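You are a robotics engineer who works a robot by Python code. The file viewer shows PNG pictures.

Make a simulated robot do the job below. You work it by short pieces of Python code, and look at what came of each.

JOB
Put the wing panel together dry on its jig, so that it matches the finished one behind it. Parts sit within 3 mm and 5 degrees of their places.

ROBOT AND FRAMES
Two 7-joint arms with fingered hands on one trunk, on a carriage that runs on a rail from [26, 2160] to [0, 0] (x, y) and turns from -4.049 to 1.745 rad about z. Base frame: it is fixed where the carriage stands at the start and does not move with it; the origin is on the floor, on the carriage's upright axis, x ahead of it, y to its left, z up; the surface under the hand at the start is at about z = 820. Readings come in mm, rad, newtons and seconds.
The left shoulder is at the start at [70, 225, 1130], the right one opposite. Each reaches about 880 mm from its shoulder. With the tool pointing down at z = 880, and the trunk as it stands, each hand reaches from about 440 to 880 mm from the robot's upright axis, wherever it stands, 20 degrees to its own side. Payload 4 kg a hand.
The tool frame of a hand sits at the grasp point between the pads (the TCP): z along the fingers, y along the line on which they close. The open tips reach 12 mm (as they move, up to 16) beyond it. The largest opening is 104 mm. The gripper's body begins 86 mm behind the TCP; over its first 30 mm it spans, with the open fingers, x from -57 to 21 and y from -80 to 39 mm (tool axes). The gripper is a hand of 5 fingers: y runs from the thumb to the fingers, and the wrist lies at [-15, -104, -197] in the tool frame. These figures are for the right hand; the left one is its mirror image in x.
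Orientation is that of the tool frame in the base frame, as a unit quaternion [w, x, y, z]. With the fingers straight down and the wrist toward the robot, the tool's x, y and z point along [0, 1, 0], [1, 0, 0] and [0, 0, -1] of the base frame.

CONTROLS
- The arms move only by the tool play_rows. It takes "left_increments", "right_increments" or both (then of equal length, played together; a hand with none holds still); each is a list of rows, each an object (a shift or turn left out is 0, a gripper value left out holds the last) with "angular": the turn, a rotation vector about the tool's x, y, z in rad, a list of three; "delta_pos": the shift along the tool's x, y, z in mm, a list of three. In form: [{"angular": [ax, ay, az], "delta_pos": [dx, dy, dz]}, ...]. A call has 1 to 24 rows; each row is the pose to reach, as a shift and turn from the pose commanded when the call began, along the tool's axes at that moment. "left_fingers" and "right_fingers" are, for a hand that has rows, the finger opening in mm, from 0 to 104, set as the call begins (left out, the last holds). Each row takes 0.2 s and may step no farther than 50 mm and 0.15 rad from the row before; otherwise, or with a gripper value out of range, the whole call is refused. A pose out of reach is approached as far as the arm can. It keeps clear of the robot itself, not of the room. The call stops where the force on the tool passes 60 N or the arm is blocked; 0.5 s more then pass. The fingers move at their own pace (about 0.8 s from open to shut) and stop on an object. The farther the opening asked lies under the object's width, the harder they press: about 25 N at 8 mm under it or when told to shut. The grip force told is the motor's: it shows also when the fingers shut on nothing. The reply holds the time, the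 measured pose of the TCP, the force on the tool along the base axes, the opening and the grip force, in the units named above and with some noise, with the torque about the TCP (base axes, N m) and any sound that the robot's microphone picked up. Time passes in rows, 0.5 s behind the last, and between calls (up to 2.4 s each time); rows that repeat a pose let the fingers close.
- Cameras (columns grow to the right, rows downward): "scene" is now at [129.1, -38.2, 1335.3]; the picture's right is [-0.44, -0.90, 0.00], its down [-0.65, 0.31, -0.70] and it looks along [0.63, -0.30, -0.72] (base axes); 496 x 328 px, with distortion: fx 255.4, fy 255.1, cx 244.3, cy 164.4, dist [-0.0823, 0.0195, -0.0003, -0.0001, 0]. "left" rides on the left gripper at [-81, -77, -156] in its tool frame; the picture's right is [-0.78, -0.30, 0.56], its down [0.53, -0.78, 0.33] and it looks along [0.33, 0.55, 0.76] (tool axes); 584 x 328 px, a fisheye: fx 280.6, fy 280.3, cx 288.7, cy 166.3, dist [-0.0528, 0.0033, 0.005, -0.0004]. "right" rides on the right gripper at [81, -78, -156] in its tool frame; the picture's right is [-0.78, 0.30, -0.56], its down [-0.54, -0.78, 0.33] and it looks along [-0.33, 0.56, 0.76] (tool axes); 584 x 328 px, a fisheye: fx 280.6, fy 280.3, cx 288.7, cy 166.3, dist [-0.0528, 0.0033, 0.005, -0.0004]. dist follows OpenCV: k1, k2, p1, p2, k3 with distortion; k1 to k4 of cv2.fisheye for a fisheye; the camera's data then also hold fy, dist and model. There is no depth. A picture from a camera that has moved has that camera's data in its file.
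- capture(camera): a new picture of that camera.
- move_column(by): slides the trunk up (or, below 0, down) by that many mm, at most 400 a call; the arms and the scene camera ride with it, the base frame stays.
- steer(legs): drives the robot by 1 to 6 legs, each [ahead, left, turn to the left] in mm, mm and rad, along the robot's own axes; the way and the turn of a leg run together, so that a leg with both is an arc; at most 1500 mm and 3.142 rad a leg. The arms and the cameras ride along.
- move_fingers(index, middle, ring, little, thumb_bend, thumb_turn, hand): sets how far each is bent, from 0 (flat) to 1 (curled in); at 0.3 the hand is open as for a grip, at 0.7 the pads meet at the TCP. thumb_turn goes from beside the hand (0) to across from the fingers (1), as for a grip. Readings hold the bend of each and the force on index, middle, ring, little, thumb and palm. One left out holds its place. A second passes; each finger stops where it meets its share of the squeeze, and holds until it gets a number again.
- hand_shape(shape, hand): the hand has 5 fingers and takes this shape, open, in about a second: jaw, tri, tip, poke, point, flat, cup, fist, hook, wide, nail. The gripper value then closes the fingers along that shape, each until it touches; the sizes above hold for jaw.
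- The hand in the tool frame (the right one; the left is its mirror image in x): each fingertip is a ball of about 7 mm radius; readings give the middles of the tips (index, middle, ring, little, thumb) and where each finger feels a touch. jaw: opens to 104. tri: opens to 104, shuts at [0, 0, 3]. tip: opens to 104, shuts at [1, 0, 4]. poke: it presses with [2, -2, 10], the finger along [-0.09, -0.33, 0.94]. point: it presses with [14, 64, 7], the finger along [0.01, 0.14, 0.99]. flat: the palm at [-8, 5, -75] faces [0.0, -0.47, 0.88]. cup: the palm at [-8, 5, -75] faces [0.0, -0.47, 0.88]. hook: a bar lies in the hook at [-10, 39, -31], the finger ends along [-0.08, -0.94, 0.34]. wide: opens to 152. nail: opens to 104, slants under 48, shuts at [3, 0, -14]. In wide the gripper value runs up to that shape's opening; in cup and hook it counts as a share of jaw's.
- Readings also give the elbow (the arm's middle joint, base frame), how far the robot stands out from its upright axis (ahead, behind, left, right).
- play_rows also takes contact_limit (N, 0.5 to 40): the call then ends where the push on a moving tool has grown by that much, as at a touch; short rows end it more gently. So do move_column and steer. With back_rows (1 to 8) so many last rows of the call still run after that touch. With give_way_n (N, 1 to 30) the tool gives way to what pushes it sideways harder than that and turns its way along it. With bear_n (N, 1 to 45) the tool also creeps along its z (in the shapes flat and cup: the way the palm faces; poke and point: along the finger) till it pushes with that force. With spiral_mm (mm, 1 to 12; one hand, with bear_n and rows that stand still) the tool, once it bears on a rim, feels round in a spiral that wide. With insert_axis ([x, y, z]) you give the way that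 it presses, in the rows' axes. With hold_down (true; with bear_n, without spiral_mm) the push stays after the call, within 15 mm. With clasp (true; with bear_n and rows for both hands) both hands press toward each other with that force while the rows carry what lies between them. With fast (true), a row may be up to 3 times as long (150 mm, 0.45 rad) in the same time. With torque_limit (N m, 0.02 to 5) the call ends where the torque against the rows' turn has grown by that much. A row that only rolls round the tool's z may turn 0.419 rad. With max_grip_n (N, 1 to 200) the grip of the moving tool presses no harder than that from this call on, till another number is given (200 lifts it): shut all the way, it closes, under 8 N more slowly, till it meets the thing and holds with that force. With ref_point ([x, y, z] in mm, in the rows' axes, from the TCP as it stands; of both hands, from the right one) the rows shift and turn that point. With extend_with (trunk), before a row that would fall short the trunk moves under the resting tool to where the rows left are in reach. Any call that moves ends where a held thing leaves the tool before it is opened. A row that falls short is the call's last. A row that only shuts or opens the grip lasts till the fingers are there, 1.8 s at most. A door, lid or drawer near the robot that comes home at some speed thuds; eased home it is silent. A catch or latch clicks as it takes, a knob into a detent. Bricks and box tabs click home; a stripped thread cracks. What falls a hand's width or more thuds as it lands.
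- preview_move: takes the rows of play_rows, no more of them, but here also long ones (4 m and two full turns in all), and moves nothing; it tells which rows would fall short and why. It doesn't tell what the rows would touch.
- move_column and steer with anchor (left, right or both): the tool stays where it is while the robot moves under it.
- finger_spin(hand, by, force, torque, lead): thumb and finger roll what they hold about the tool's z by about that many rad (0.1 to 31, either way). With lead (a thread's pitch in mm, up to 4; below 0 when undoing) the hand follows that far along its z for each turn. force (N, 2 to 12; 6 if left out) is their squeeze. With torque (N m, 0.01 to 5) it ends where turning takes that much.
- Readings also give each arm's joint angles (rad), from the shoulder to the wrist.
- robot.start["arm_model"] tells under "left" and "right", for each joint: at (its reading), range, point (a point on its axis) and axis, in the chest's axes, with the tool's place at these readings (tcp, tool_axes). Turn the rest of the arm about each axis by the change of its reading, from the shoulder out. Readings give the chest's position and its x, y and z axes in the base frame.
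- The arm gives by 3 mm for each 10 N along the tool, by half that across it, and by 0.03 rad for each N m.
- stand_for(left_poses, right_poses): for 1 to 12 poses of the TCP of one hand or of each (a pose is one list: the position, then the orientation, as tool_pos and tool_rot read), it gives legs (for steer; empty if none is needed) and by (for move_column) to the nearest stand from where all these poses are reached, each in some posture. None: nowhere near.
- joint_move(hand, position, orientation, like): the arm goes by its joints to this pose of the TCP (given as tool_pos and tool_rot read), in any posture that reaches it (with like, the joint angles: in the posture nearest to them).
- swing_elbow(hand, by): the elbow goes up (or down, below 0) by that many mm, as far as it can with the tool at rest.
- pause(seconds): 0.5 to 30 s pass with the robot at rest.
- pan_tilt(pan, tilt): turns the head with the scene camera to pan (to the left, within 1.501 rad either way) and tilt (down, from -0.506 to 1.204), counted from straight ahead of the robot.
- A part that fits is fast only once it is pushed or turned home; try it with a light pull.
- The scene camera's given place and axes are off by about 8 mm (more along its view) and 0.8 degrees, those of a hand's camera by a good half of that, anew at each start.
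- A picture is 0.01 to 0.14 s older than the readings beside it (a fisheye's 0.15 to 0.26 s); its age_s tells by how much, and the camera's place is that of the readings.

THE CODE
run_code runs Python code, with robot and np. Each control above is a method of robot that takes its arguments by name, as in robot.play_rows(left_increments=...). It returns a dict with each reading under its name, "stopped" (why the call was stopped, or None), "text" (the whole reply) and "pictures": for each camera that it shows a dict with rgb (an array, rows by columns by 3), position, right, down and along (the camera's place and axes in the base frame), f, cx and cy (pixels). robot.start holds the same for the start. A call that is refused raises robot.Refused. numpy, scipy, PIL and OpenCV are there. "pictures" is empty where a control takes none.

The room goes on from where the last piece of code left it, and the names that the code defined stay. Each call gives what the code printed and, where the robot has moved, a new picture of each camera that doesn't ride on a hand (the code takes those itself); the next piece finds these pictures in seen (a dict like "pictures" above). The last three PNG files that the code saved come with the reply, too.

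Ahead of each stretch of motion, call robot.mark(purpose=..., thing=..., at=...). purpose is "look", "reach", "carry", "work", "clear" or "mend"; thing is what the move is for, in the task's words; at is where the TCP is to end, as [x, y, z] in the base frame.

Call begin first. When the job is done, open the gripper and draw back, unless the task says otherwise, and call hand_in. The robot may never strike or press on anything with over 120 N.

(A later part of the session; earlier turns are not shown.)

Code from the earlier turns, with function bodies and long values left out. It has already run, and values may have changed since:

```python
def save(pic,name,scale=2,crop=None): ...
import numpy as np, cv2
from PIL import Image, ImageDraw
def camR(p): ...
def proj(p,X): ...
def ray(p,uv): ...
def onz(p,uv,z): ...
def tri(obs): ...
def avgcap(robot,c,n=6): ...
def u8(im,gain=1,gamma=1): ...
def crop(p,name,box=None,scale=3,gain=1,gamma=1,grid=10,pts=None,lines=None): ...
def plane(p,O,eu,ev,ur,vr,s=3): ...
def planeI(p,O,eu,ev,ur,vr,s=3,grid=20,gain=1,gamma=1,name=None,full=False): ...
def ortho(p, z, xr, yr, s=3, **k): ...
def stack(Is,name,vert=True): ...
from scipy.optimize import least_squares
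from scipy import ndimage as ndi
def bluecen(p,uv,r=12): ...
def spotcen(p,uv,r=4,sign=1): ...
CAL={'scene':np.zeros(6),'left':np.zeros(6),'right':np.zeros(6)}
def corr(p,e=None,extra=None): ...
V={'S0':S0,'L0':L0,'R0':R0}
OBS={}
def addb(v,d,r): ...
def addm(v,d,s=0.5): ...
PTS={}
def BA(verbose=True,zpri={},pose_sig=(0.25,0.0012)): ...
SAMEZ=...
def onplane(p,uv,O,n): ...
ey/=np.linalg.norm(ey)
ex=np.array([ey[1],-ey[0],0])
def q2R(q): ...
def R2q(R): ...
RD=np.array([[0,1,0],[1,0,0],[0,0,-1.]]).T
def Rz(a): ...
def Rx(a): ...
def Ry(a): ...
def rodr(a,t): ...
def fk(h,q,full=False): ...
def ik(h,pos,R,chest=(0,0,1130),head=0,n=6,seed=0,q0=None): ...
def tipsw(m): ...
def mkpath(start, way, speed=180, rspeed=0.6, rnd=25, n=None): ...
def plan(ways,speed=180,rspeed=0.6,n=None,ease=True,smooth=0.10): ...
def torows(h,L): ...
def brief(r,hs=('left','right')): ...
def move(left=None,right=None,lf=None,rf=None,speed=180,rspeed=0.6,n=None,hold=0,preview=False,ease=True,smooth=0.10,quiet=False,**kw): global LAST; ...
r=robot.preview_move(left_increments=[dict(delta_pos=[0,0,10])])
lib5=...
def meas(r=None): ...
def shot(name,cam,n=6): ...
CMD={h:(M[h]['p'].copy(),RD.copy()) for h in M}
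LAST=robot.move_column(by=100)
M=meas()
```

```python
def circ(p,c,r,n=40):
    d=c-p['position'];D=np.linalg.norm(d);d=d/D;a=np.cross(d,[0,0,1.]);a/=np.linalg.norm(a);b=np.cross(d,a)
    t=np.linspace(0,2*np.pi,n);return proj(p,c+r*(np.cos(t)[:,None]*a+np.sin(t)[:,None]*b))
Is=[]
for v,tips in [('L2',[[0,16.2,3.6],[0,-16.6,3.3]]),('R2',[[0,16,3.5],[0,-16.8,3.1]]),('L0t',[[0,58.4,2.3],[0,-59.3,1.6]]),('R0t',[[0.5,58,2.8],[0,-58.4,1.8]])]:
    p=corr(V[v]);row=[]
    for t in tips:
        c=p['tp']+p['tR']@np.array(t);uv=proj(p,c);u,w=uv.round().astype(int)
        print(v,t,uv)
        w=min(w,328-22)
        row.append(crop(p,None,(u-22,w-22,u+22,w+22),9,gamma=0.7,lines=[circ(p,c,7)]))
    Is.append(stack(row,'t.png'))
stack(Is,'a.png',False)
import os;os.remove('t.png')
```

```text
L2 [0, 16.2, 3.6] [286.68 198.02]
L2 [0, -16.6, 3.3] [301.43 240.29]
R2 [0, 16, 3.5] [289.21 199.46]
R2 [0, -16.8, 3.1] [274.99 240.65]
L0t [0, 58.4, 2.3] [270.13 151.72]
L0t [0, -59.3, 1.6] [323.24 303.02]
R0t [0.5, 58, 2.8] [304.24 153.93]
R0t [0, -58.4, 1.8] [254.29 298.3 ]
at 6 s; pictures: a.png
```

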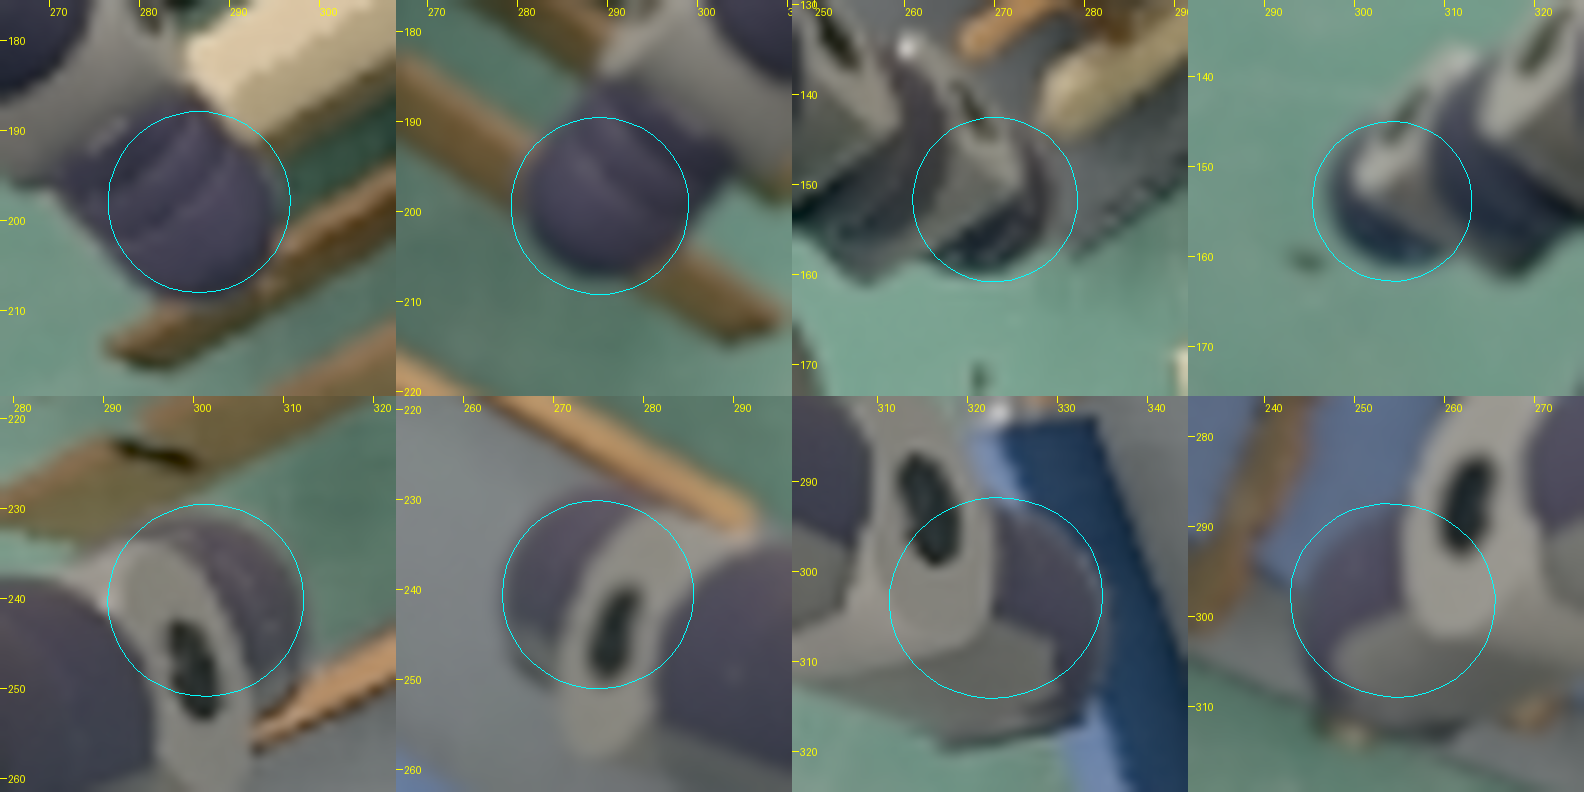

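```python
lib6=r'''
TIPOBS=[]
BLK=['F0','F1','F2','A0','A1','A2','B0','B1','B2','T0','T1','T2']
def autoblocks(v,names=BLK,tol=2.5,sig=0.3):
    p=corr(V[v]);H,W=p['rgb'].shape[:2];got=[]
    for k in names:
        X=PTS[k]
        if (X-p['position'])@p['along']<0.45*np.linalg.norm(X-p['position']): continue
        hw=9.5 if k[0] in 'AB' else 4.5
        cs=proj(p,X+np.array([[a*hw,b*11,c*4] for a in(-1,1) for b in (-1,1) for c in (-1,1)]));uv=proj(p,X)
        r=int(np.ceil(np.abs(cs-uv).max()))+2
        if uv[0]<r-2 or uv[1]<r-2 or uv[0]>W-r+1 or uv[1]>H-r+1: continue
        if p['model']=='fisheye' and np.hypot(*(cs-[p['cx'],p['cy']]).T).max()>292: continue
        c=bluecen(p,uv,r)
        if c is None or not np.isfinite(c).all(): continue
        c=bluecen(p,c,r)
        if c is not None and np.abs(c-uv).max()<tol: OBS[(v,k)]=(c,sig);got.append((k,(c-uv).round(1).tolist()))
    print(v,got)
def BA(verbose=True,zpri={},pose_sig=(0.3,0.0012)):
    names=sorted({k for v,k in OBS if sum(1 for vv,kk in OBS if kk==k)>=2 or k in zpri})
    views=sorted({v for v,k in OBS})
    X0=[]
    for k in names:
        o=[(corr(V[v]),OBS[(v,kk)][0]) for v,kk in OBS if kk==k]
        X0.append(PTS[k] if k in PTS else (tri(o)[0] if len(o)>1 else onz(o[0][0],o[0][1],zpri[k][0])))
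    cams=['scene','left','right'];idx={k:i for i,k in enumerate(names)}
    byv={v:[(idx[k],OBS[(vv,k)][0],OBS[(vv,k)][1],k) for vv,k in OBS if vv==v and k in idx] for v in views}
    nv=len(views)
    def res(x,det=False):
        E=x[:18].reshape(3,6);Ex=x[18:18+6*nv].reshape(nv,6);X=x[18+6*nv:].reshape(-1,3);r=[];dd={}
        for j,v in enumerate(views):
            if not byv[v]: continue
            p=corr(V[v],E[cams.index(V[v]['cam'])],Ex[j])
            i=[o[0] for o in byv[v]];uv=np.array([o[1] for o in byv[v]]);s=np.array([o[2] for o in byv[v]])
            d=proj(p,X[i])-uv;r.append((d/s[:,None]).ravel())
            if det: dd[v]={o[3]:d[n] for n,o in enumerate(byv[v])}
        for n,(v,t,uv,s) in enumerate(TIPOBS):
            p=corr(V[v],E[cams.index(V[v]['cam'])],np.zeros(6));d=proj(p,p['tp']+p['tR']@np.array(t))-uv;r.append(d/s)
            if det: dd.setdefault(v,{})['tip%d'%n]=d
        if det: return dd
        r.append(E[0]/np.array([6,6,10,.01,.01,.01]));r.append((E[1:]/np.array([3,3,5,.006,.006,.006])).ravel())
        r.append((Ex/np.repeat(pose_sig,3)).ravel())
        r.append(np.array([(X[idx[k],2]-z)/s for k,(z,s) in zpri.items() if k in idx]))
        for grp in SAMEZ:
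            z=X[[idx[k] for k in grp if k in idx],2]
            if len(z)>1: r.append((z-z.mean())/0.3)
        return np.concatenate(r)
    x0=np.concatenate([np.concatenate([CAL[c] for c in cams]),np.zeros(6*nv),np.ravel(X0)])
    sc=np.concatenate([np.tile([1,1,1,.002,.002,.002],3+nv),np.ones(3*len(names))])
    s=least_squares(res,x0,x_scale=sc,loss='soft_l1',f_scale=2.0,max_nfev=25)
    x=s.x
    for i,c in enumerate(cams): CAL[c]=x[6*i:6*i+6]
    for j,v in enumerate(views): V[v]['extra']=x[18+6*j:24+6*j]
    X=x[18+6*nv:].reshape(-1,3)
    cov=np.linalg.inv(s.jac.T@s.jac);sd=np.sqrt(np.diag(cov))
    for k in names: PTS[k]=X[idx[k]]
    if verbose:
        for i,c in enumerate(cams): print(c,CAL[c][:3],np.degrees(CAL[c][3:]),'sd',sd[6*i:6*i+3],np.degrees(sd[6*i+3:6*i+6]))
        dd=res(x,True)
        for v in dd:
            a=np.array(list(dd[v].values()));ex=V[v].get('extra');ex=np.zeros(6) if ex is None else ex
            print(v,'rms',np.sqrt((a**2).mean()).round(2),{k:d.round(1).tolist() for k,d in dd[v].items() if np.abs(d).max()>0.9},ex[:3],np.degrees(ex[3:]))
        if verbose is True or isinstance(verbose,list):
            for k in (names if verbose is True else verbose): print(k,PTS[k],sd[18+6*nv+3*idx[k]:][:3])
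'''
open('lib6.py','w').write(lib6);exec(lib6)
OBS.pop(('S0','rs2L'));OBS.pop(('L0','rs2L'))
TIPOBS+= [('L2',[0,16.2,3.6],(285.8,199.8),1),('L2',[0,-16.6,3.3],(302,242),1),('R2',[0,16,3.5],(289.5,198.8),1),('R2',[0,-16.8,3.1],(275,241),1),
 ('L0t',[0,58.4,2.3],(268.3,152.6),1),('L0t',[0,-59.3,1.6],(323.7,305),1.3),('R0t',[0.5,58,2.8],(304.3,153.6),1),('R0t',[0,-58.4,1.8],(255,299.5),1.3)]
for v in ['S0','L0','R0','S1','L1','R1','L2','R2']: autoblocks(v,tol=4)
ZP={'spA':(820,4),'spB':(820,4),'sNL':(838,20),'sFR':(838,20)}
BA(BLK+['spA','spB','w1Lt','w1Lb','w1Rt','w1Rb','sNR'],ZP)
crop(V['L1'],'a.png',(170,0,584,328),3.8,grid=20);crop(V['R1'],'b.png',(0,0,400,328),3.8,grid=20)
```

```text
S0 [('F0', [-0.0, 0.0]), ('F1', [-0.0, -0.0]), ('F2', [-0.0, 0.0]), ('A0', [-0.0, 0.0]), ('A1', [0.1, -0.0]), ('A2', [0.0, -0.0]), ('B0', [0.0, -0.0]), ('B1', [-0.1, -0.0]), ('B2', [-0.1, -0.1]), ('T0', [-0.2, 0.0]), ('T1', [-0.0, -0.0]), ('T2', [0.0, -0.1])]
L0 [('A1', [-0.0, 0.0]), ('B1', [-0.0, -0.0]), ('T0', [0.1, -0.1]), ('T1', [0.0, -0.0])]
R0 [('F2', [0.0, 0.0]), ('A1', [0.0, -0.0]), ('A2', [-0.0, -0.0]), ('B1', [0.0, 0.1]), ('B2', [-0.0, 0.1]), ('T1', [-0.0, -0.0]), ('T2', [-0.0, 0.0])]
S1 [('F0', [-0.3, 0.1]), ('F1', [0.0, -0.1]), ('F2', [-0.1, -0.1]), ('A0', [-0.1, 0.0]), ('A1', [0.1, -0.0]), ('A2', [-0.1, 0.0]), ('B0', [-0.2, 0.0]), ('B1', [-0.1, 0.0]), ('B2', [-0.1, -0.1]), ('T0', [-0.1, 0.3]), ('T1', [-0.1, -0.0]), ('T2', [-0.1, -0.0])]
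L1 [('A1', [0.1, -0.2]), ('B0', [-0.1, 0.1]), ('B1', [0.1, -0.2]), ('T0', [-0.1, 0.2]), ('T1', [0.0, -0.2]), ('T2', [-0.3, -0.1])]
R1 [('F1', [-0.2, -0.9]), ('F2', [-0.1, -1.0]), ('A1', [0.1, -0.6]), ('A2', [-0.0, -0.7]), ('B1', [-0.0, -0.4]), ('B2', [-0.2, -0.5]), ('T0', [-0.0, -0.1]), ('T1', [-0.0, -0.5]), ('T2', [-0.3, -0.6])]
L2 [('B1', [1.1, 0.6]), ('T0', [1.3, 0.3]), ('T1', [1.3, 0.3])]
R2 [('A1', [1.1, 0.3]), ('B1', [1.1, 0.1]), ('B2', [0.9, 0.0]), ('T1', [1.2, 0.3]), ('T2', [1.1, 0.4])]
scene [-0.05  9.32 -0.96] [-0.55 -0.26  0.96] sd [2.04 1.95 1.17] [0.17 0.17 0.12]
left [-0.92 -0.52  9.54] [-0.3   0.25 -0.  ] sd [0.61 0.65 1.14] [0.16 0.15 0.12]
right [ 1.07 -0.41  1.82] [-0.25  0.19  0.18] sd [0.56 0.71 1.04] [0.16 0.12 0.1 ]
L0 rms 0.1 {} [-0.11 -0.1  -0.03] [-0.03  0.04  0.02]
L1 rms 0.12 {} [-0.04 -0.   -0.08] [-0.    0.02 -0.05]
L2 rms 0.35 {'tip1': [-0.9, 0.2]} [0.2  0.08 0.1 ] [ 0.03 -0.06  0.04]
R0 rms 0.18 {} [0.1  0.02 0.01] [ 0.01 -0.03 -0.03]
R1 rms 0.11 {} [-0.08 -0.15  0.01] [-0.05  0.02 -0.01]
R2 rms 0.22 {} [-0.05  0.15 -0.01] [0.04 0.01 0.04]
S0 rms 0.19 {} [-0.03  0.    0.02] [0.01 0.   0.01]
S1 rms 0.07 {} [ 0.01  0.   -0.03] [ 0.01  0.   -0.01]
L0t rms 0.6 {'tip4': [1.0, 0.1]} [0. 0. 0.] [0. 0. 0.]
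R0t rms 0.58 {'tip7': [-0.3, -1.1]} [0. 0. 0.] [0. 0. 0.]
F0 [369.42 125.39 843.01] [0.95 1.06 1.38]
F1 [375.53 -74.72 843.06] [0.77 0.84 1.38]
F2 [ 381.26 -274.36  843.02] [0.84 0.76 1.37]
A0 [440.38 124.89 843.36] [1.01 0.97 1.37]
A1 [438.15 -74.86 843.39] [0.72 0.65 1.36]
A2 [ 436.07 -274.28  843.36] [0.86 0.7  1.36]
B0 [518.01 124.07 843.38] [0.92 0.82 1.37]
B1 [504.46 -75.49 843.33] [0.72 0.57 1.35]
B2 [ 490.64 -274.79  843.36] [0.87 0.64 1.34]
T0 [594.56 120.98 842.92] [0.83 0.79 1.37]
T1 [573.66 -78.87 842.99] [0.79 0.53 1.35]
T2 [ 552.91 -278.23  843.08] [0.93 0.63 1.35]
spA [ 699.66 -560.26  820.91] [2.72 1.98 2.29]
spB [861.74 227.47 820.9 ] [2.68 1.95 2.28]
w1Lt [651.94 173.62 858.75] [1.51 1.51 2.72]
w1Lb [650.72 172.27 834.8 ] [1.55 1.52 2.86]
w1Rt [ 644.18 -325.85  850.47] [1.49 1.07 2.  ]
w1Rb [ 642.52 -325.22  838.46] [2.65 1.13 3.35]
sNR [ 354.28 -339.25  838.9 ] [1.18 1.1  2.54]
at 6 s; pictures: a.png, b.png
```

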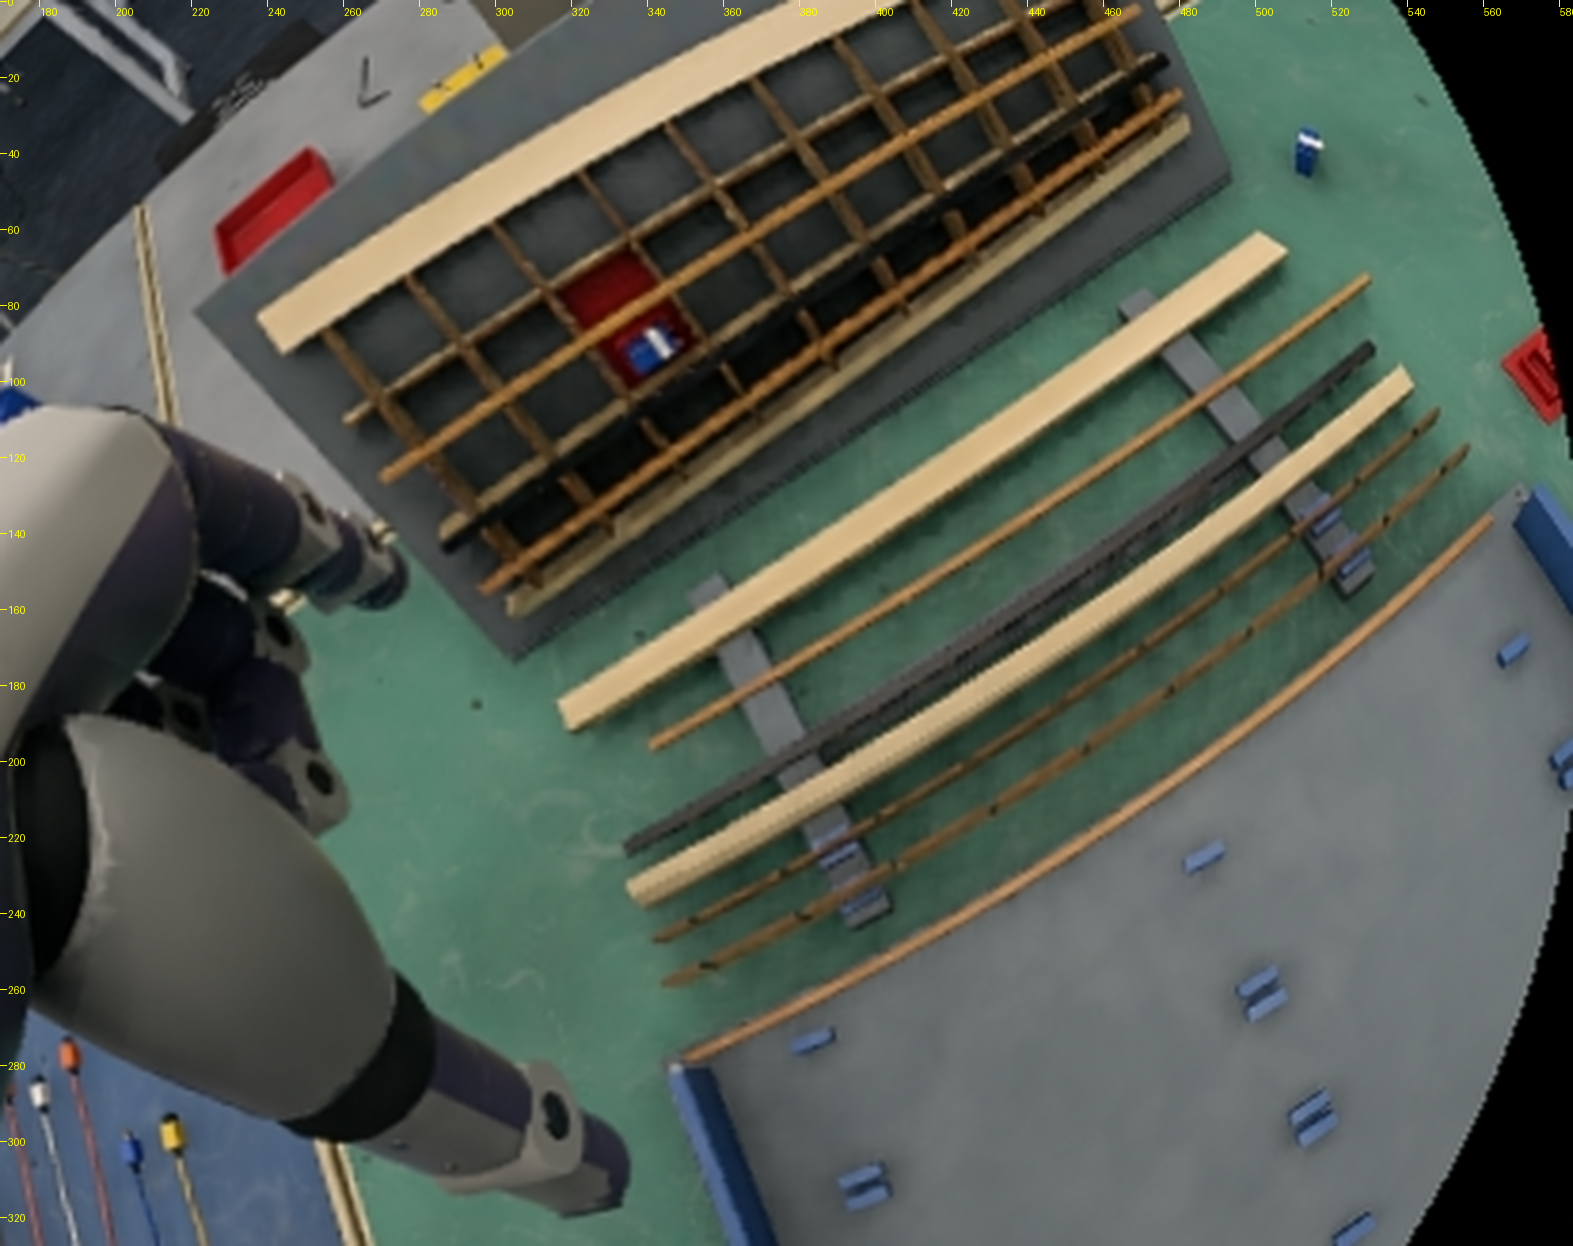

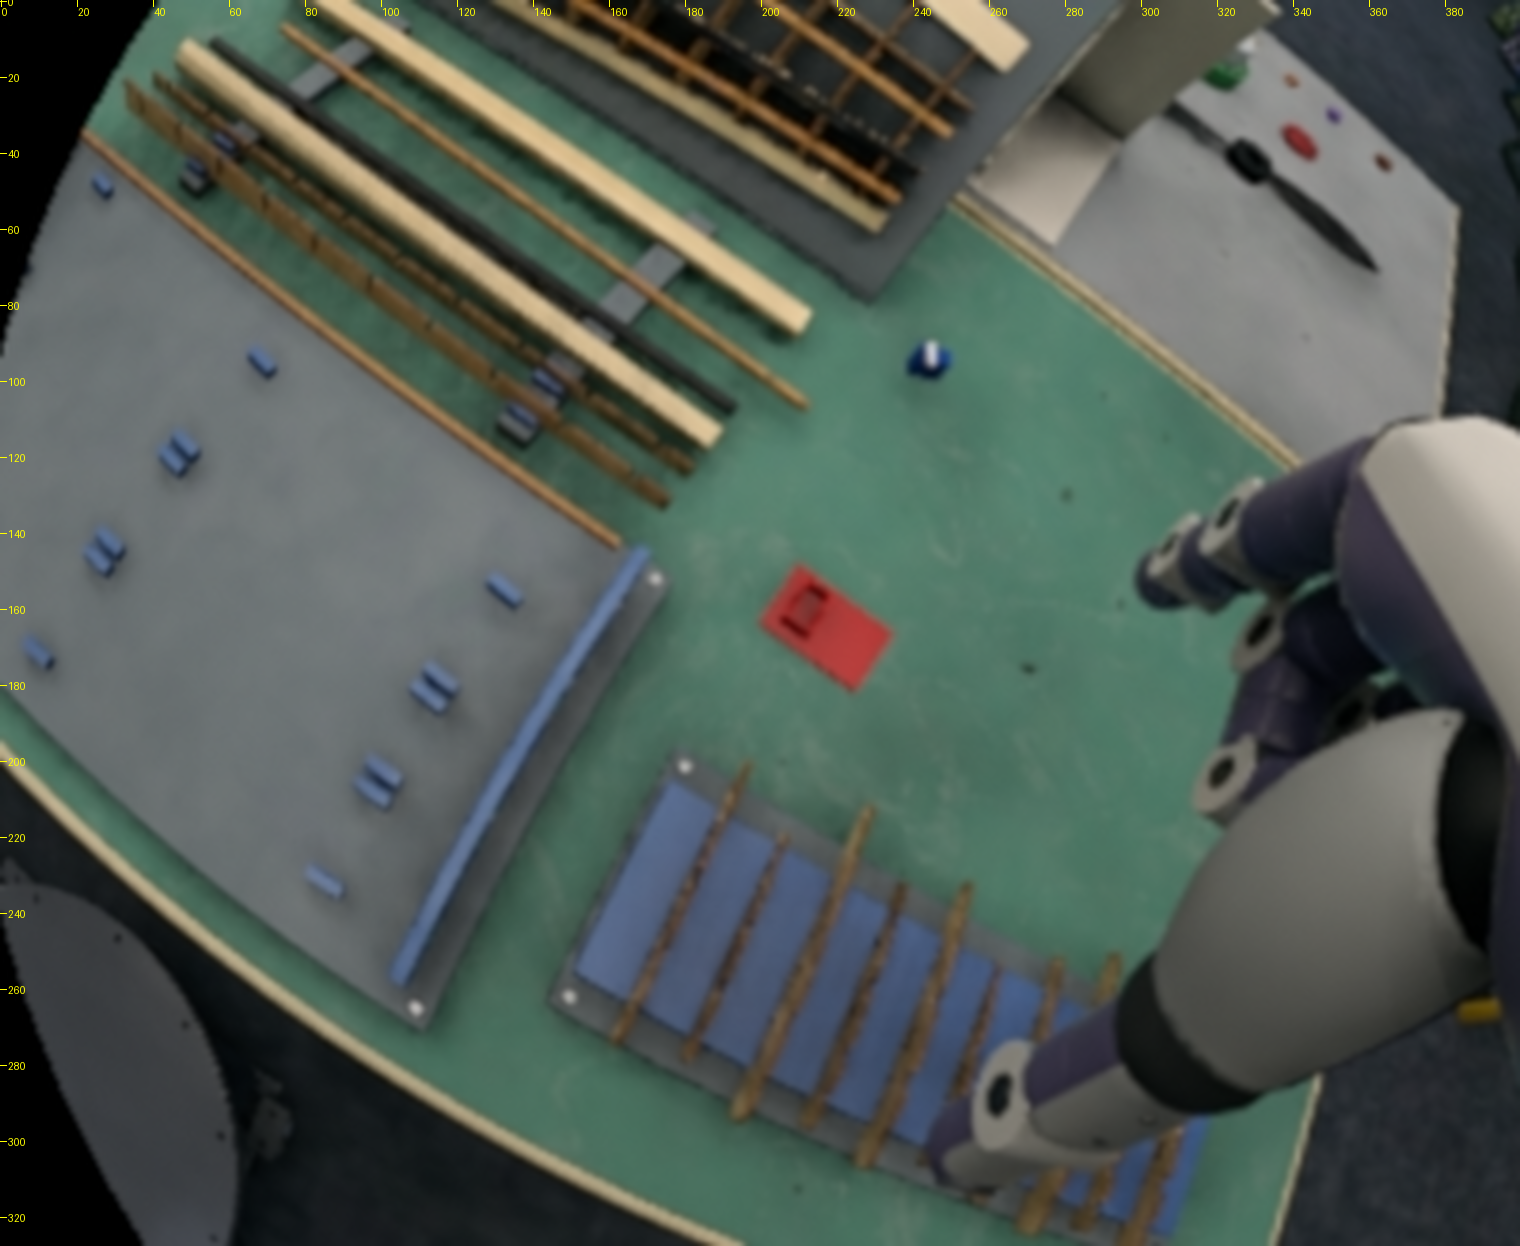

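```python
def setjig():
    global JO,JR,ex,ey
    ey=PTS['A0']-PTS['A2'];ey[2]=0;ey/=np.linalg.norm(ey);ex=np.array([ey[1],-ey[0],0])
    JO=(PTS['A0']+PTS['A1']+PTS['A2'])/3;JO[2]=0;JR=np.array([ex,ey,[0,0,1.]]).T
def J(a,b=None,c=None): 
    v=np.asarray(a,float) if b is None else np.array([a,b,c],float)
    return JO+v@JR.T
def toJ(X): return (np.asarray(X,float)-JO)@JR
setjig();print(JO,np.degrees(np.arctan2(ex[1],ex[0])))
for k in BLK+['w1Lt','w1Lb','w1Rt','w1Rb','s1R','s2L','s2R','teRF','teRN','sNL','sNR','sFR']: print(k,toJ(PTS[k]))
ez=np.array([0,0,1.])
def vsec(v,xj,yr=(265,-265),zr=(870,825),s=3,**k):
    return planeI(corr(V[v]),J(xj,0,0),ey,ez,yr,zr,s,grid=10 if s>4 else 20,**k)
stack([vsec(v,209,gamma=0.7) for v in ['S0','S1','L0','L2','R0','R1','R2']],'a.png')
stack([vsec(v,235,gamma=0.6) for v in ['S0','S1','L0','L2','R0','R1','R2']],'b.png')
def jortho(v,z,xr,yr,s=3,**k):
    return planeI(corr(V[v]),J(0,0,z),ey,ex,(max(yr),min(yr)),(max(xr),min(xr)),s,**k)
stack([jortho(v,850,(160,400),(-290,270),2.8) for v in ['L1','L2']],'c.png')
```

```text
[438.2  -74.75   0.  ] -0.6194275868739523
F0 [-70.94 199.39 843.01]
F1 [-62.67  -0.65 843.06]
F2 [ -54.78 -200.22  843.02]
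A0 [  0.02 199.65 843.36]
A1 [ -0.05  -0.11 843.39]
A2 [   0.02 -199.54  843.36]
B0 [ 77.65 199.67 843.38]
B1 [ 66.27  -0.02 843.33]
B2 [  54.6  -199.46  843.36]
T0 [154.24 197.4  842.92]
T1 [135.5   -2.66 842.99]
T2 [ 116.91 -202.22  843.08]
w1Lt [211.04 250.66 858.75]
w1Lb [209.84 249.3  834.8 ]
w1Rt [ 208.68 -248.86  850.47]
w1Rb [ 207.01 -248.25  838.46]
s1R [ 174.79 -239.11  839.78]
s2L [331.81 214.66 838.07]
s2R [ 318.69 -282.19  840.22]
teRF [ 383.05 -247.67  838.37]
teRN [ 359.62 -249.94  841.04]
sNL [-80.43 267.01 838.9 ]
sNR [ -81.06 -265.4   838.9 ]
sFR [ 171.   -265.47  838.9 ]
at 6 s; pictures: a.png, b.png, c.png
```

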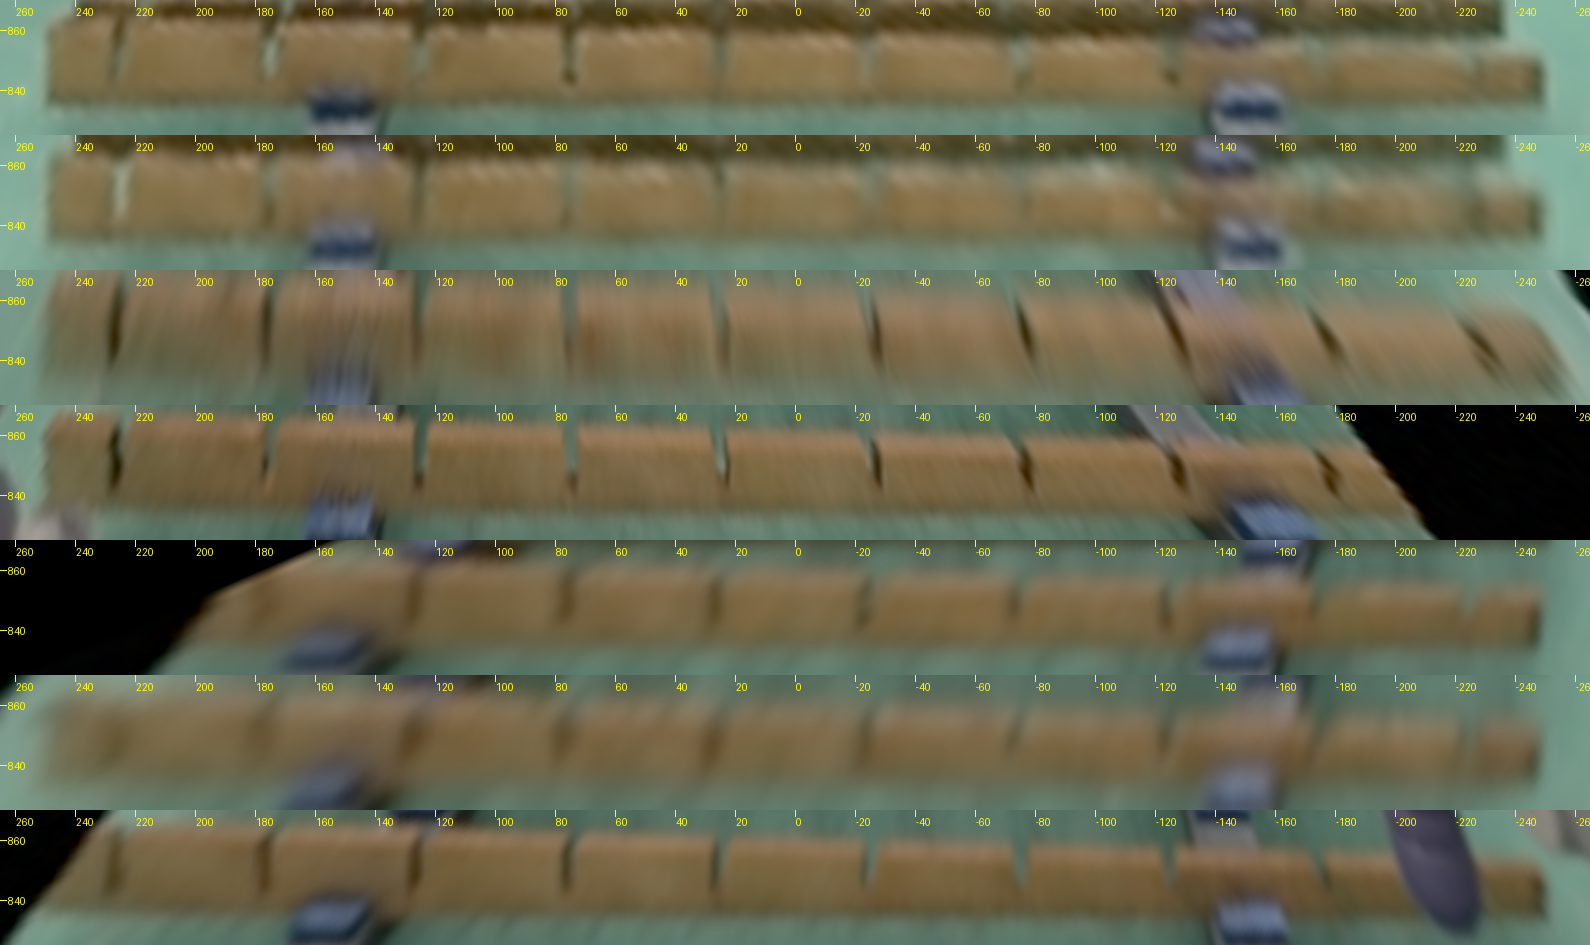

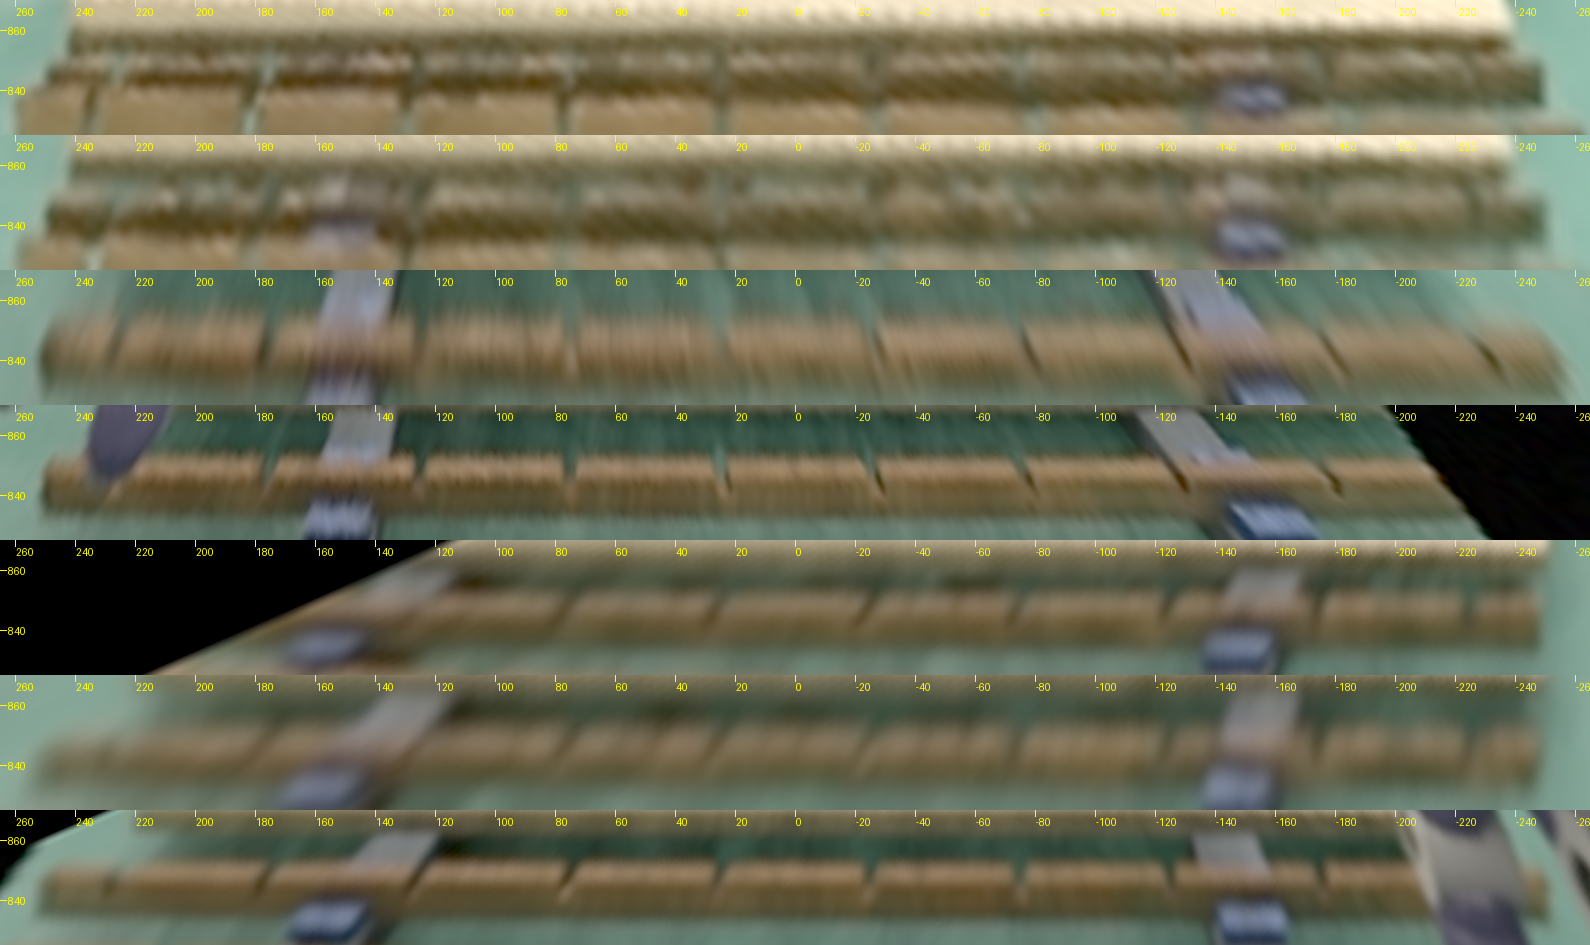

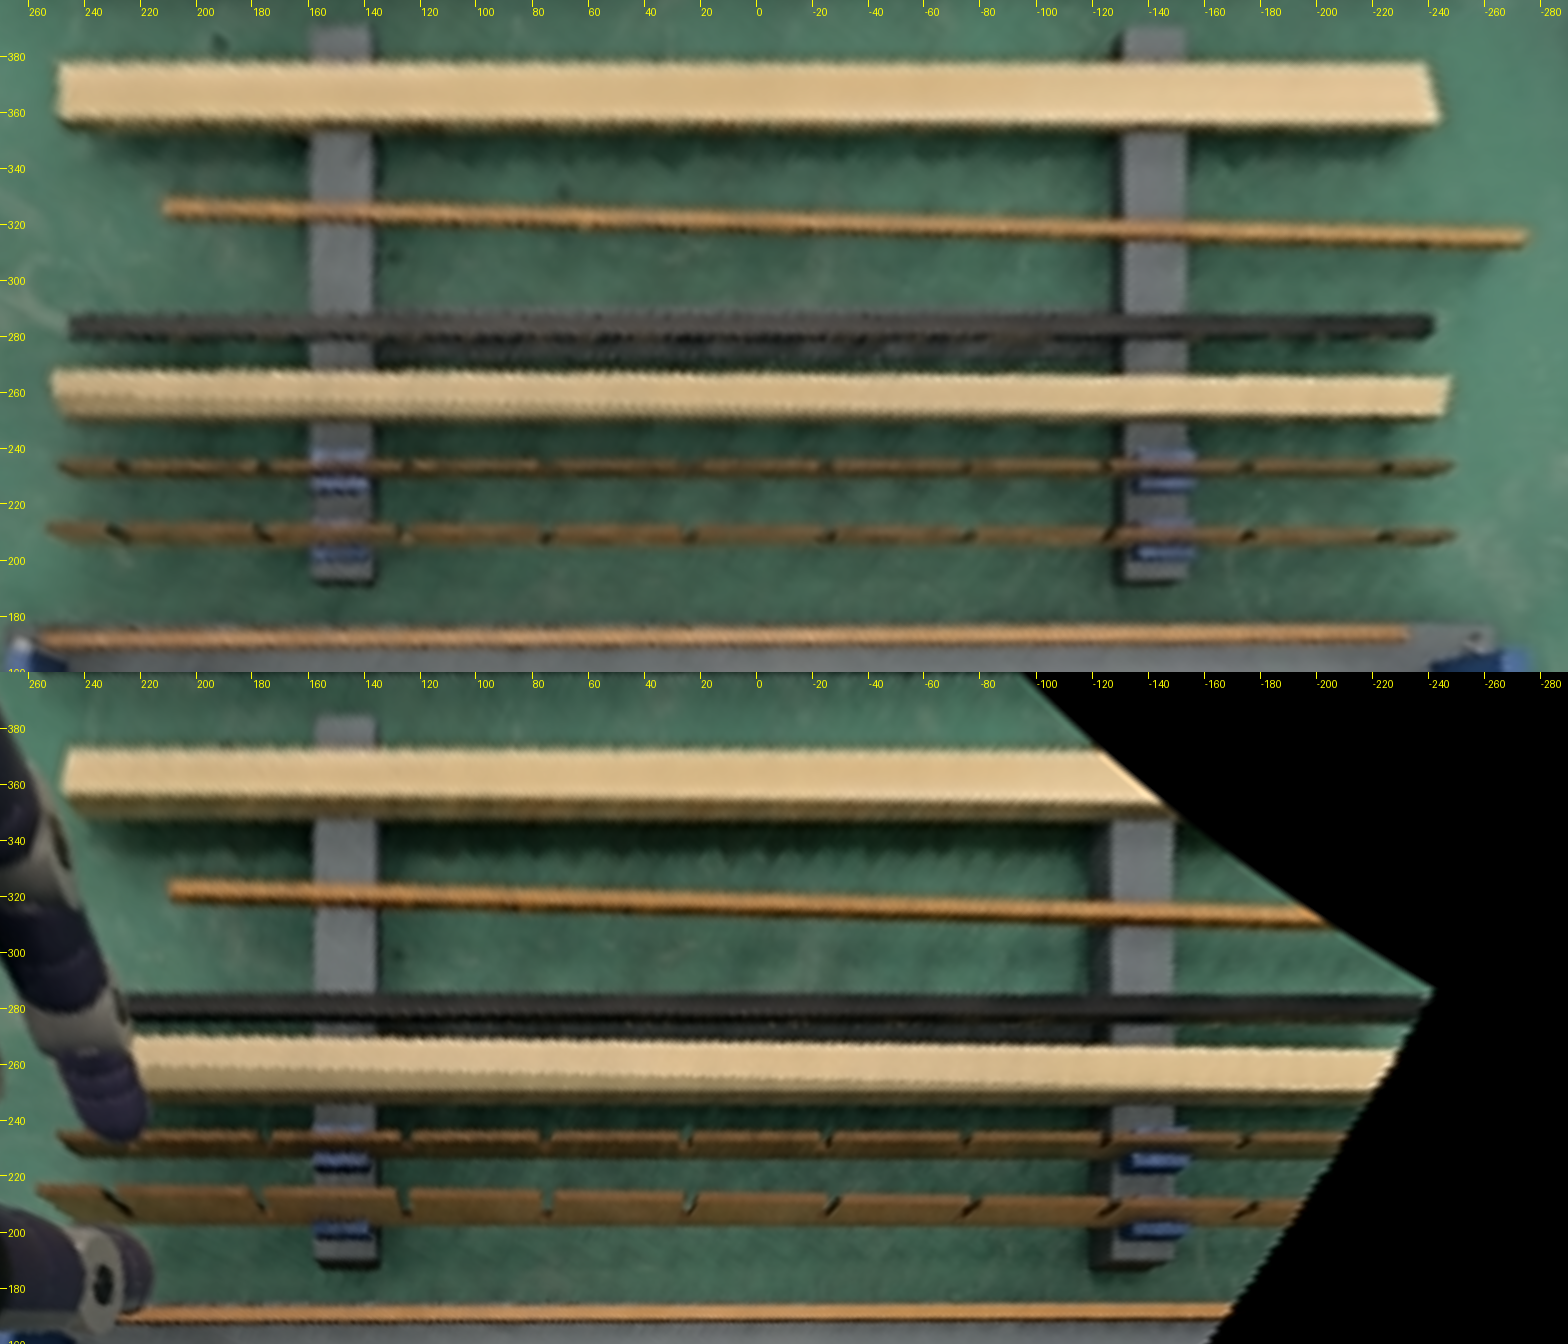

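```python
lib7=r'''
def edgeobs(p,P0,P1,w=2.5,col=None,sign=0,step=20,minG=3):
    # returns list of (t along, measured pixel, normal, strength)
    im=np.asarray(p['rgb'],np.float32);H,W=im.shape[:2];P0=np.array(P0,float);P1=np.array(P1,float)
    n=max(1,int(round(np.linalg.norm(P1-P0)/step)));out=[];offs=np.arange(-w-1,w+1.01,0.25)
    for i in range(n):
        t=(i+np.linspace(0.05,0.95,13))/n;X=P0+t[:,None]*(P1-P0)
        if ((X-p['position'])@p['along']).min()<20: continue
        uv=proj(p,X)
        if uv.min()<3 or uv[:,0].max()>W-4 or uv[:,1].max()>H-4: continue
        if p['model']=='fisheye' and np.hypot(*(uv-[p['cx'],p['cy']]).T).max()>290: continue
        if p.get('mask') is not None and p['mask'][uv[:,1].astype(int),uv[:,0].astype(int)].any(): continue
        d=uv[-1]-uv[0];d/=np.linalg.norm(d);nr=np.array([-d[1],d[0]])
        S=(uv[:,None,:]+offs[None,:,None]*nr).astype(np.float32)
        pr=np.stack([ndi.map_coordinates(im[...,c],[S[...,1],S[...,0]],order=3,mode='nearest',prefilter=False) for c in range(3)],-1).mean(0)
        g=np.gradient(pr,0.25,axis=0)
        if col is None: gm=np.linalg.norm(g,axis=1)
        else:
            gm=g@np.array(col,float);gm=np.abs(gm) if sign==0 else gm*sign
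        j=4+np.argmax(gm[4:-4])
        if gm[j]<minG or j in(4,len(gm)-5): continue
        a,b,c=gm[j-1:j+2];o=offs[j]+0.25*0.5*(a-c)/(a-2*b+c)
        out.append((t[6],uv[6]+o*nr,nr,gm[j]))
    return out
def edgefit(model,th0,views,pri=None,its=(3,2,1.5),step=20,verbose=True,sig=0.3):
    # model(th)-> list of dict(a,b,col,sign,views); sign: gradient of col toward the right hand side of a->b in the picture
    th=np.array(th0,float);cams={v:corr(V[v]) for v in views}
    for w in its:
        ob=[]
        for k,e in enumerate(model(th)):
            for v in views:
                if e.get('views') and v not in e['views']: continue
                o=edgeobs(cams[v],e['a'],e['b'],min(w,e.get('w',9)),e.get('col'),e.get('sign',0),e.get('step',step))
                if o: ob.append((k,v,np.array([x[0] for x in o]),np.array([x[1] for x in o]),np.array([x[2] for x in o])))
        def res(t,det=False):
            m=model(t);r=[]
            for k,v,tt,uv,nr in ob:
                X=np.array(m[k]['a'])+tt[:,None]*(np.array(m[k]['b'])-np.array(m[k]['a']))
                r.append(((proj(cams[v],X)-uv)*nr).sum(1)/sig)
            if det: return r
            if pri is not None: r.append((t-np.array(th0))/np.array(pri))
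            return np.concatenate(r)
        s=least_squares(res,th,loss='cauchy',f_scale=1.5,diff_step=None,x_scale=1.0);th=s.x
    if verbose:
        try: sd=np.sqrt(np.diag(np.linalg.inv(s.jac.T@s.jac)))
        except Exception: sd=None
        print('th',th,'sd',sd)
        if verbose>1: print([(o[0],o[1],len(r),round(float(np.median(r))*sig,2)) for o,r in zip(ob,res(th,True))])
    return th
def segs(p,edges,n=12):
    return [proj(p,np.linspace(e['a'],e['b'],n)) for e in edges]
'''
open('lib7.py','w').write(lib7);exec(lib7)
WOOD=(1,-0.7,-0.3)
def lineJ(t,y0=240,y1=-240,**k):
    f=lambda y:J(t[0]+t[1]*y/250,y,t[2]+t[3]*y/250)
    return dict(a=f(y0),b=f(y1),**k)
ALL=['S0','S1','L0','L1','L2','R0','R1','R2']
print('w1 bottom near');edgefit(lambda t:[lineJ(t,col=WOOD,sign=-1)],[209,0,835.5,0],ALL,verbose=2)
print('w1 top far');edgefit(lambda t:[lineJ(t,col=WOOD,sign=1)],[212,0,855,5],ALL[2:],verbose=2)
print('w2 bottom near');edgefit(lambda t:[lineJ(t,col=WOOD,sign=-1)],[235,0,835.5,0],ALL[2:],verbose=2)
print('w2 top far');edgefit(lambda t:[lineJ(t,col=WOOD,sign=1)],[238,0,846.5,0.5],ALL[2:],verbose=2)
```

```text
w1 bottom near
th [208.1    0.23 835.76  -0.13] sd [0.12 0.23 0.24 0.45]
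[(0, 'S0', 22, 0.03), (0, 'S1', 24, 0.01), (0, 'L0', 24, -0.13), (0, 'L1', 24, 0.1), (0, 'L2', 20, 0.03), (0, 'R0', 19, -0.1), (0, 'R1', 24, -0.16), (0, 'R2', 21, 0.12)]
w1 top far
th [211.07   0.22 857.29   6.06] sd [0.15 0.28 0.31 0.61]
[(0, 'L0', 24, -0.07), (0, 'L1', 24, 0.07), (0, 'L2', 20, -0.02), (0, 'R0', 19, -0.05), (0, 'R1', 23, -0.06), (0, 'R2', 21, 0.1)]
w2 bottom near
th [233.45  -0.27 836.44   0.97] sd [0.19 0.36 0.37 0.7 ]
[(0, 'L0', 24, 0.27), (0, 'L1', 24, -0.05), (0, 'L2', 20, -0.32), (0, 'R0', 17, 0.18), (0, 'R1', 24, 0.2), (0, 'R2', 21, -0.08)]
w2 top far
th [235.97   0.11 850.9    0.29] sd [0.17 0.33 0.32 0.63]
[(0, 'L0', 24, -0.11), (0, 'L1', 24, 0.14), (0, 'L2', 20, -0.05), (0, 'R0', 18, -0.07), (0, 'R1', 24, -0.02), (0, 'R2', 22, 0.2)]
at 6 s; pictures: none, as the robot has not moved
```

```python
import matplotlib
matplotlib.use('Agg')
import matplotlib.pyplot as plt
def xsec(views,yj,xr,zr,ax,dy=15,thr=4,zref=845):
    cols=dict(zip(views,plt.cm.tab10(np.arange(len(views)))))
    for v in views:
        p=corr(V[v]);c=toJ(p['position']);xs=np.arange(xr[0]-30,xr[1]+30,0.1)
        ys=np.linspace(yj-dy,yj+dy,15)
        X=J(np.stack(np.broadcast_arrays(xs[None,:],ys[:,None],zref),-1));uv=proj(p,X)
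        im=np.asarray(p['rgb'],np.float32)
        if uv.min()<0 or uv[...,0].max()>im.shape[1]-1 or uv[...,1].max()>im.shape[0]-1: 
            pass
        pr=np.stack([ndi.map_coordinates(im[...,k],[uv[...,1],uv[...,0]],order=3,cval=np.nan,prefilter=False) for k in range(3)],-1).mean(0)
        px=np.linalg.norm(np.gradient(uv[7],axis=0),axis=1)
        g=np.linalg.norm(np.gradient(np.sqrt(np.maximum(pr,0))*16,axis=0),axis=1)/px
        for j in range(1,len(xs)-1):
            if g[j]>g[j-1] and g[j]>=g[j+1] and g[j]>thr:
                sl=(xs[j]-c[0])/(zref-c[2]);ax.plot([xs[j]+sl*(z-zref) for z in zr],zr,color=cols[v],lw=min(2.5,g[j]/25),label=v)
    h,l=ax.get_legend_handles_labels();u=dict(zip(l,h));ax.legend(u.values(),u.keys(),fontsize=7,loc='upper right')
    ax.set_xlim(xr);ax.set_ylim(zr);ax.set_aspect('equal');ax.set_title('y=%g'%yj);ax.grid(alpha=.3)
    ax.set_xticks(np.arange(xr[0],xr[1],5));ax.tick_params(labelsize=7)
fig,ax=plt.subplots(3,1,figsize=(16,14))
for a,y in zip(ax,[100,0,-100]): xsec(['S0','L1','L2','R0','R2'],y,(225,390),(830,870),a,thr=8)
plt.tight_layout();plt.savefig('a.png',dpi=100);plt.close()
crop(V['L2'],'b.png',(250,110,390,250),10,gamma=0.8)
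crop(V['R2'],'c.png',(290,0,440,150),9,gamma=0.6)
```

```text
Traceback (most recent call last):
  File "code18", line 2, in <module>
    import matplotlib
ModuleNotFoundError: No module named 'matplotlib'
at 6 s; pictures: none, as the robot has not moved
```

```python
lib8=r'''
COLS=[(230,0,0),(0,150,0),(0,0,255),(200,0,200),(0,170,190),(240,140,0),(0,0,0),(120,120,0)]
def xsec(views,yj,xr,zr,s=9,dy=15,thr=8,zref=845,frame=None):
    Jf,toJf=frame or (J,toJ)
    I=Image.new('RGB',(int((xr[1]-xr[0])*s),int((zr[1]-zr[0])*s)),'white');D=ImageDraw.Draw(I)
    f=lambda x,z:((x-xr[0])*s,(zr[1]-z)*s)
    for x in range(int(np.ceil(xr[0]/5))*5,int(xr[1]),5): D.line([f(x,zr[0]),f(x,zr[1])],fill=(220,220,220));D.text((f(x,0)[0]+1,0),str(x),fill=0)
    for z in range(int(np.ceil(zr[0]/5))*5,int(zr[1]),5): D.line([f(xr[0],z),f(xr[1],z)],fill=(220,220,220));D.text((0,f(0,z)[1]-10),str(z),fill=0)
    for n,v in enumerate(views):
        p=corr(V[v]);c=toJf(p['position']);xs=np.arange(xr[0]-30,xr[1]+30,0.1)
        ys=np.linspace(yj-dy,yj+dy,15)
        X=Jf(np.stack(np.broadcast_arrays(xs[None,:],ys[:,None],zref),-1));uv=proj(p,X)
        im=np.asarray(p['rgb'],np.float32)
        pr=np.stack([ndi.map_coordinates(im[...,k],[uv[...,1],uv[...,0]],order=3,cval=np.nan,prefilter=False) for k in range(3)],-1).mean(0)
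        px=np.linalg.norm(np.gradient(uv[7],axis=0),axis=1)
        g=np.linalg.norm(np.gradient(np.sqrt(np.maximum(pr,0))*16,axis=0),axis=1)/px
        for j in range(1,len(xs)-1):
            if g[j]>g[j-1] and g[j]>=g[j+1] and g[j]>thr:
                sl=(xs[j]-c[0])/(zref-c[2]);D.line([f(xs[j]+sl*(z-zref),z) for z in zr],fill=COLS[n],width=1 if g[j]<25 else 2)
        D.text((30+25*n,14),v,fill=COLS[n])
    D.text((30,26),'y=%g'%yj,fill=0)
    return I
'''
open('lib8.py','w').write(lib8);exec(lib8)
stack([xsec(['S0','L1','L2','R0','R2'],y,(225,395),(830,872)) for y in [100,0,-100]],'a.png')
crop(V['L2'],'b.png',(250,110,390,250),10,gamma=0.8)
crop(V['R2'],'c.png',(290,0,440,150),9,gamma=0.6)
```

```text
at 6 s; pictures: a.png, b.png, c.png
```

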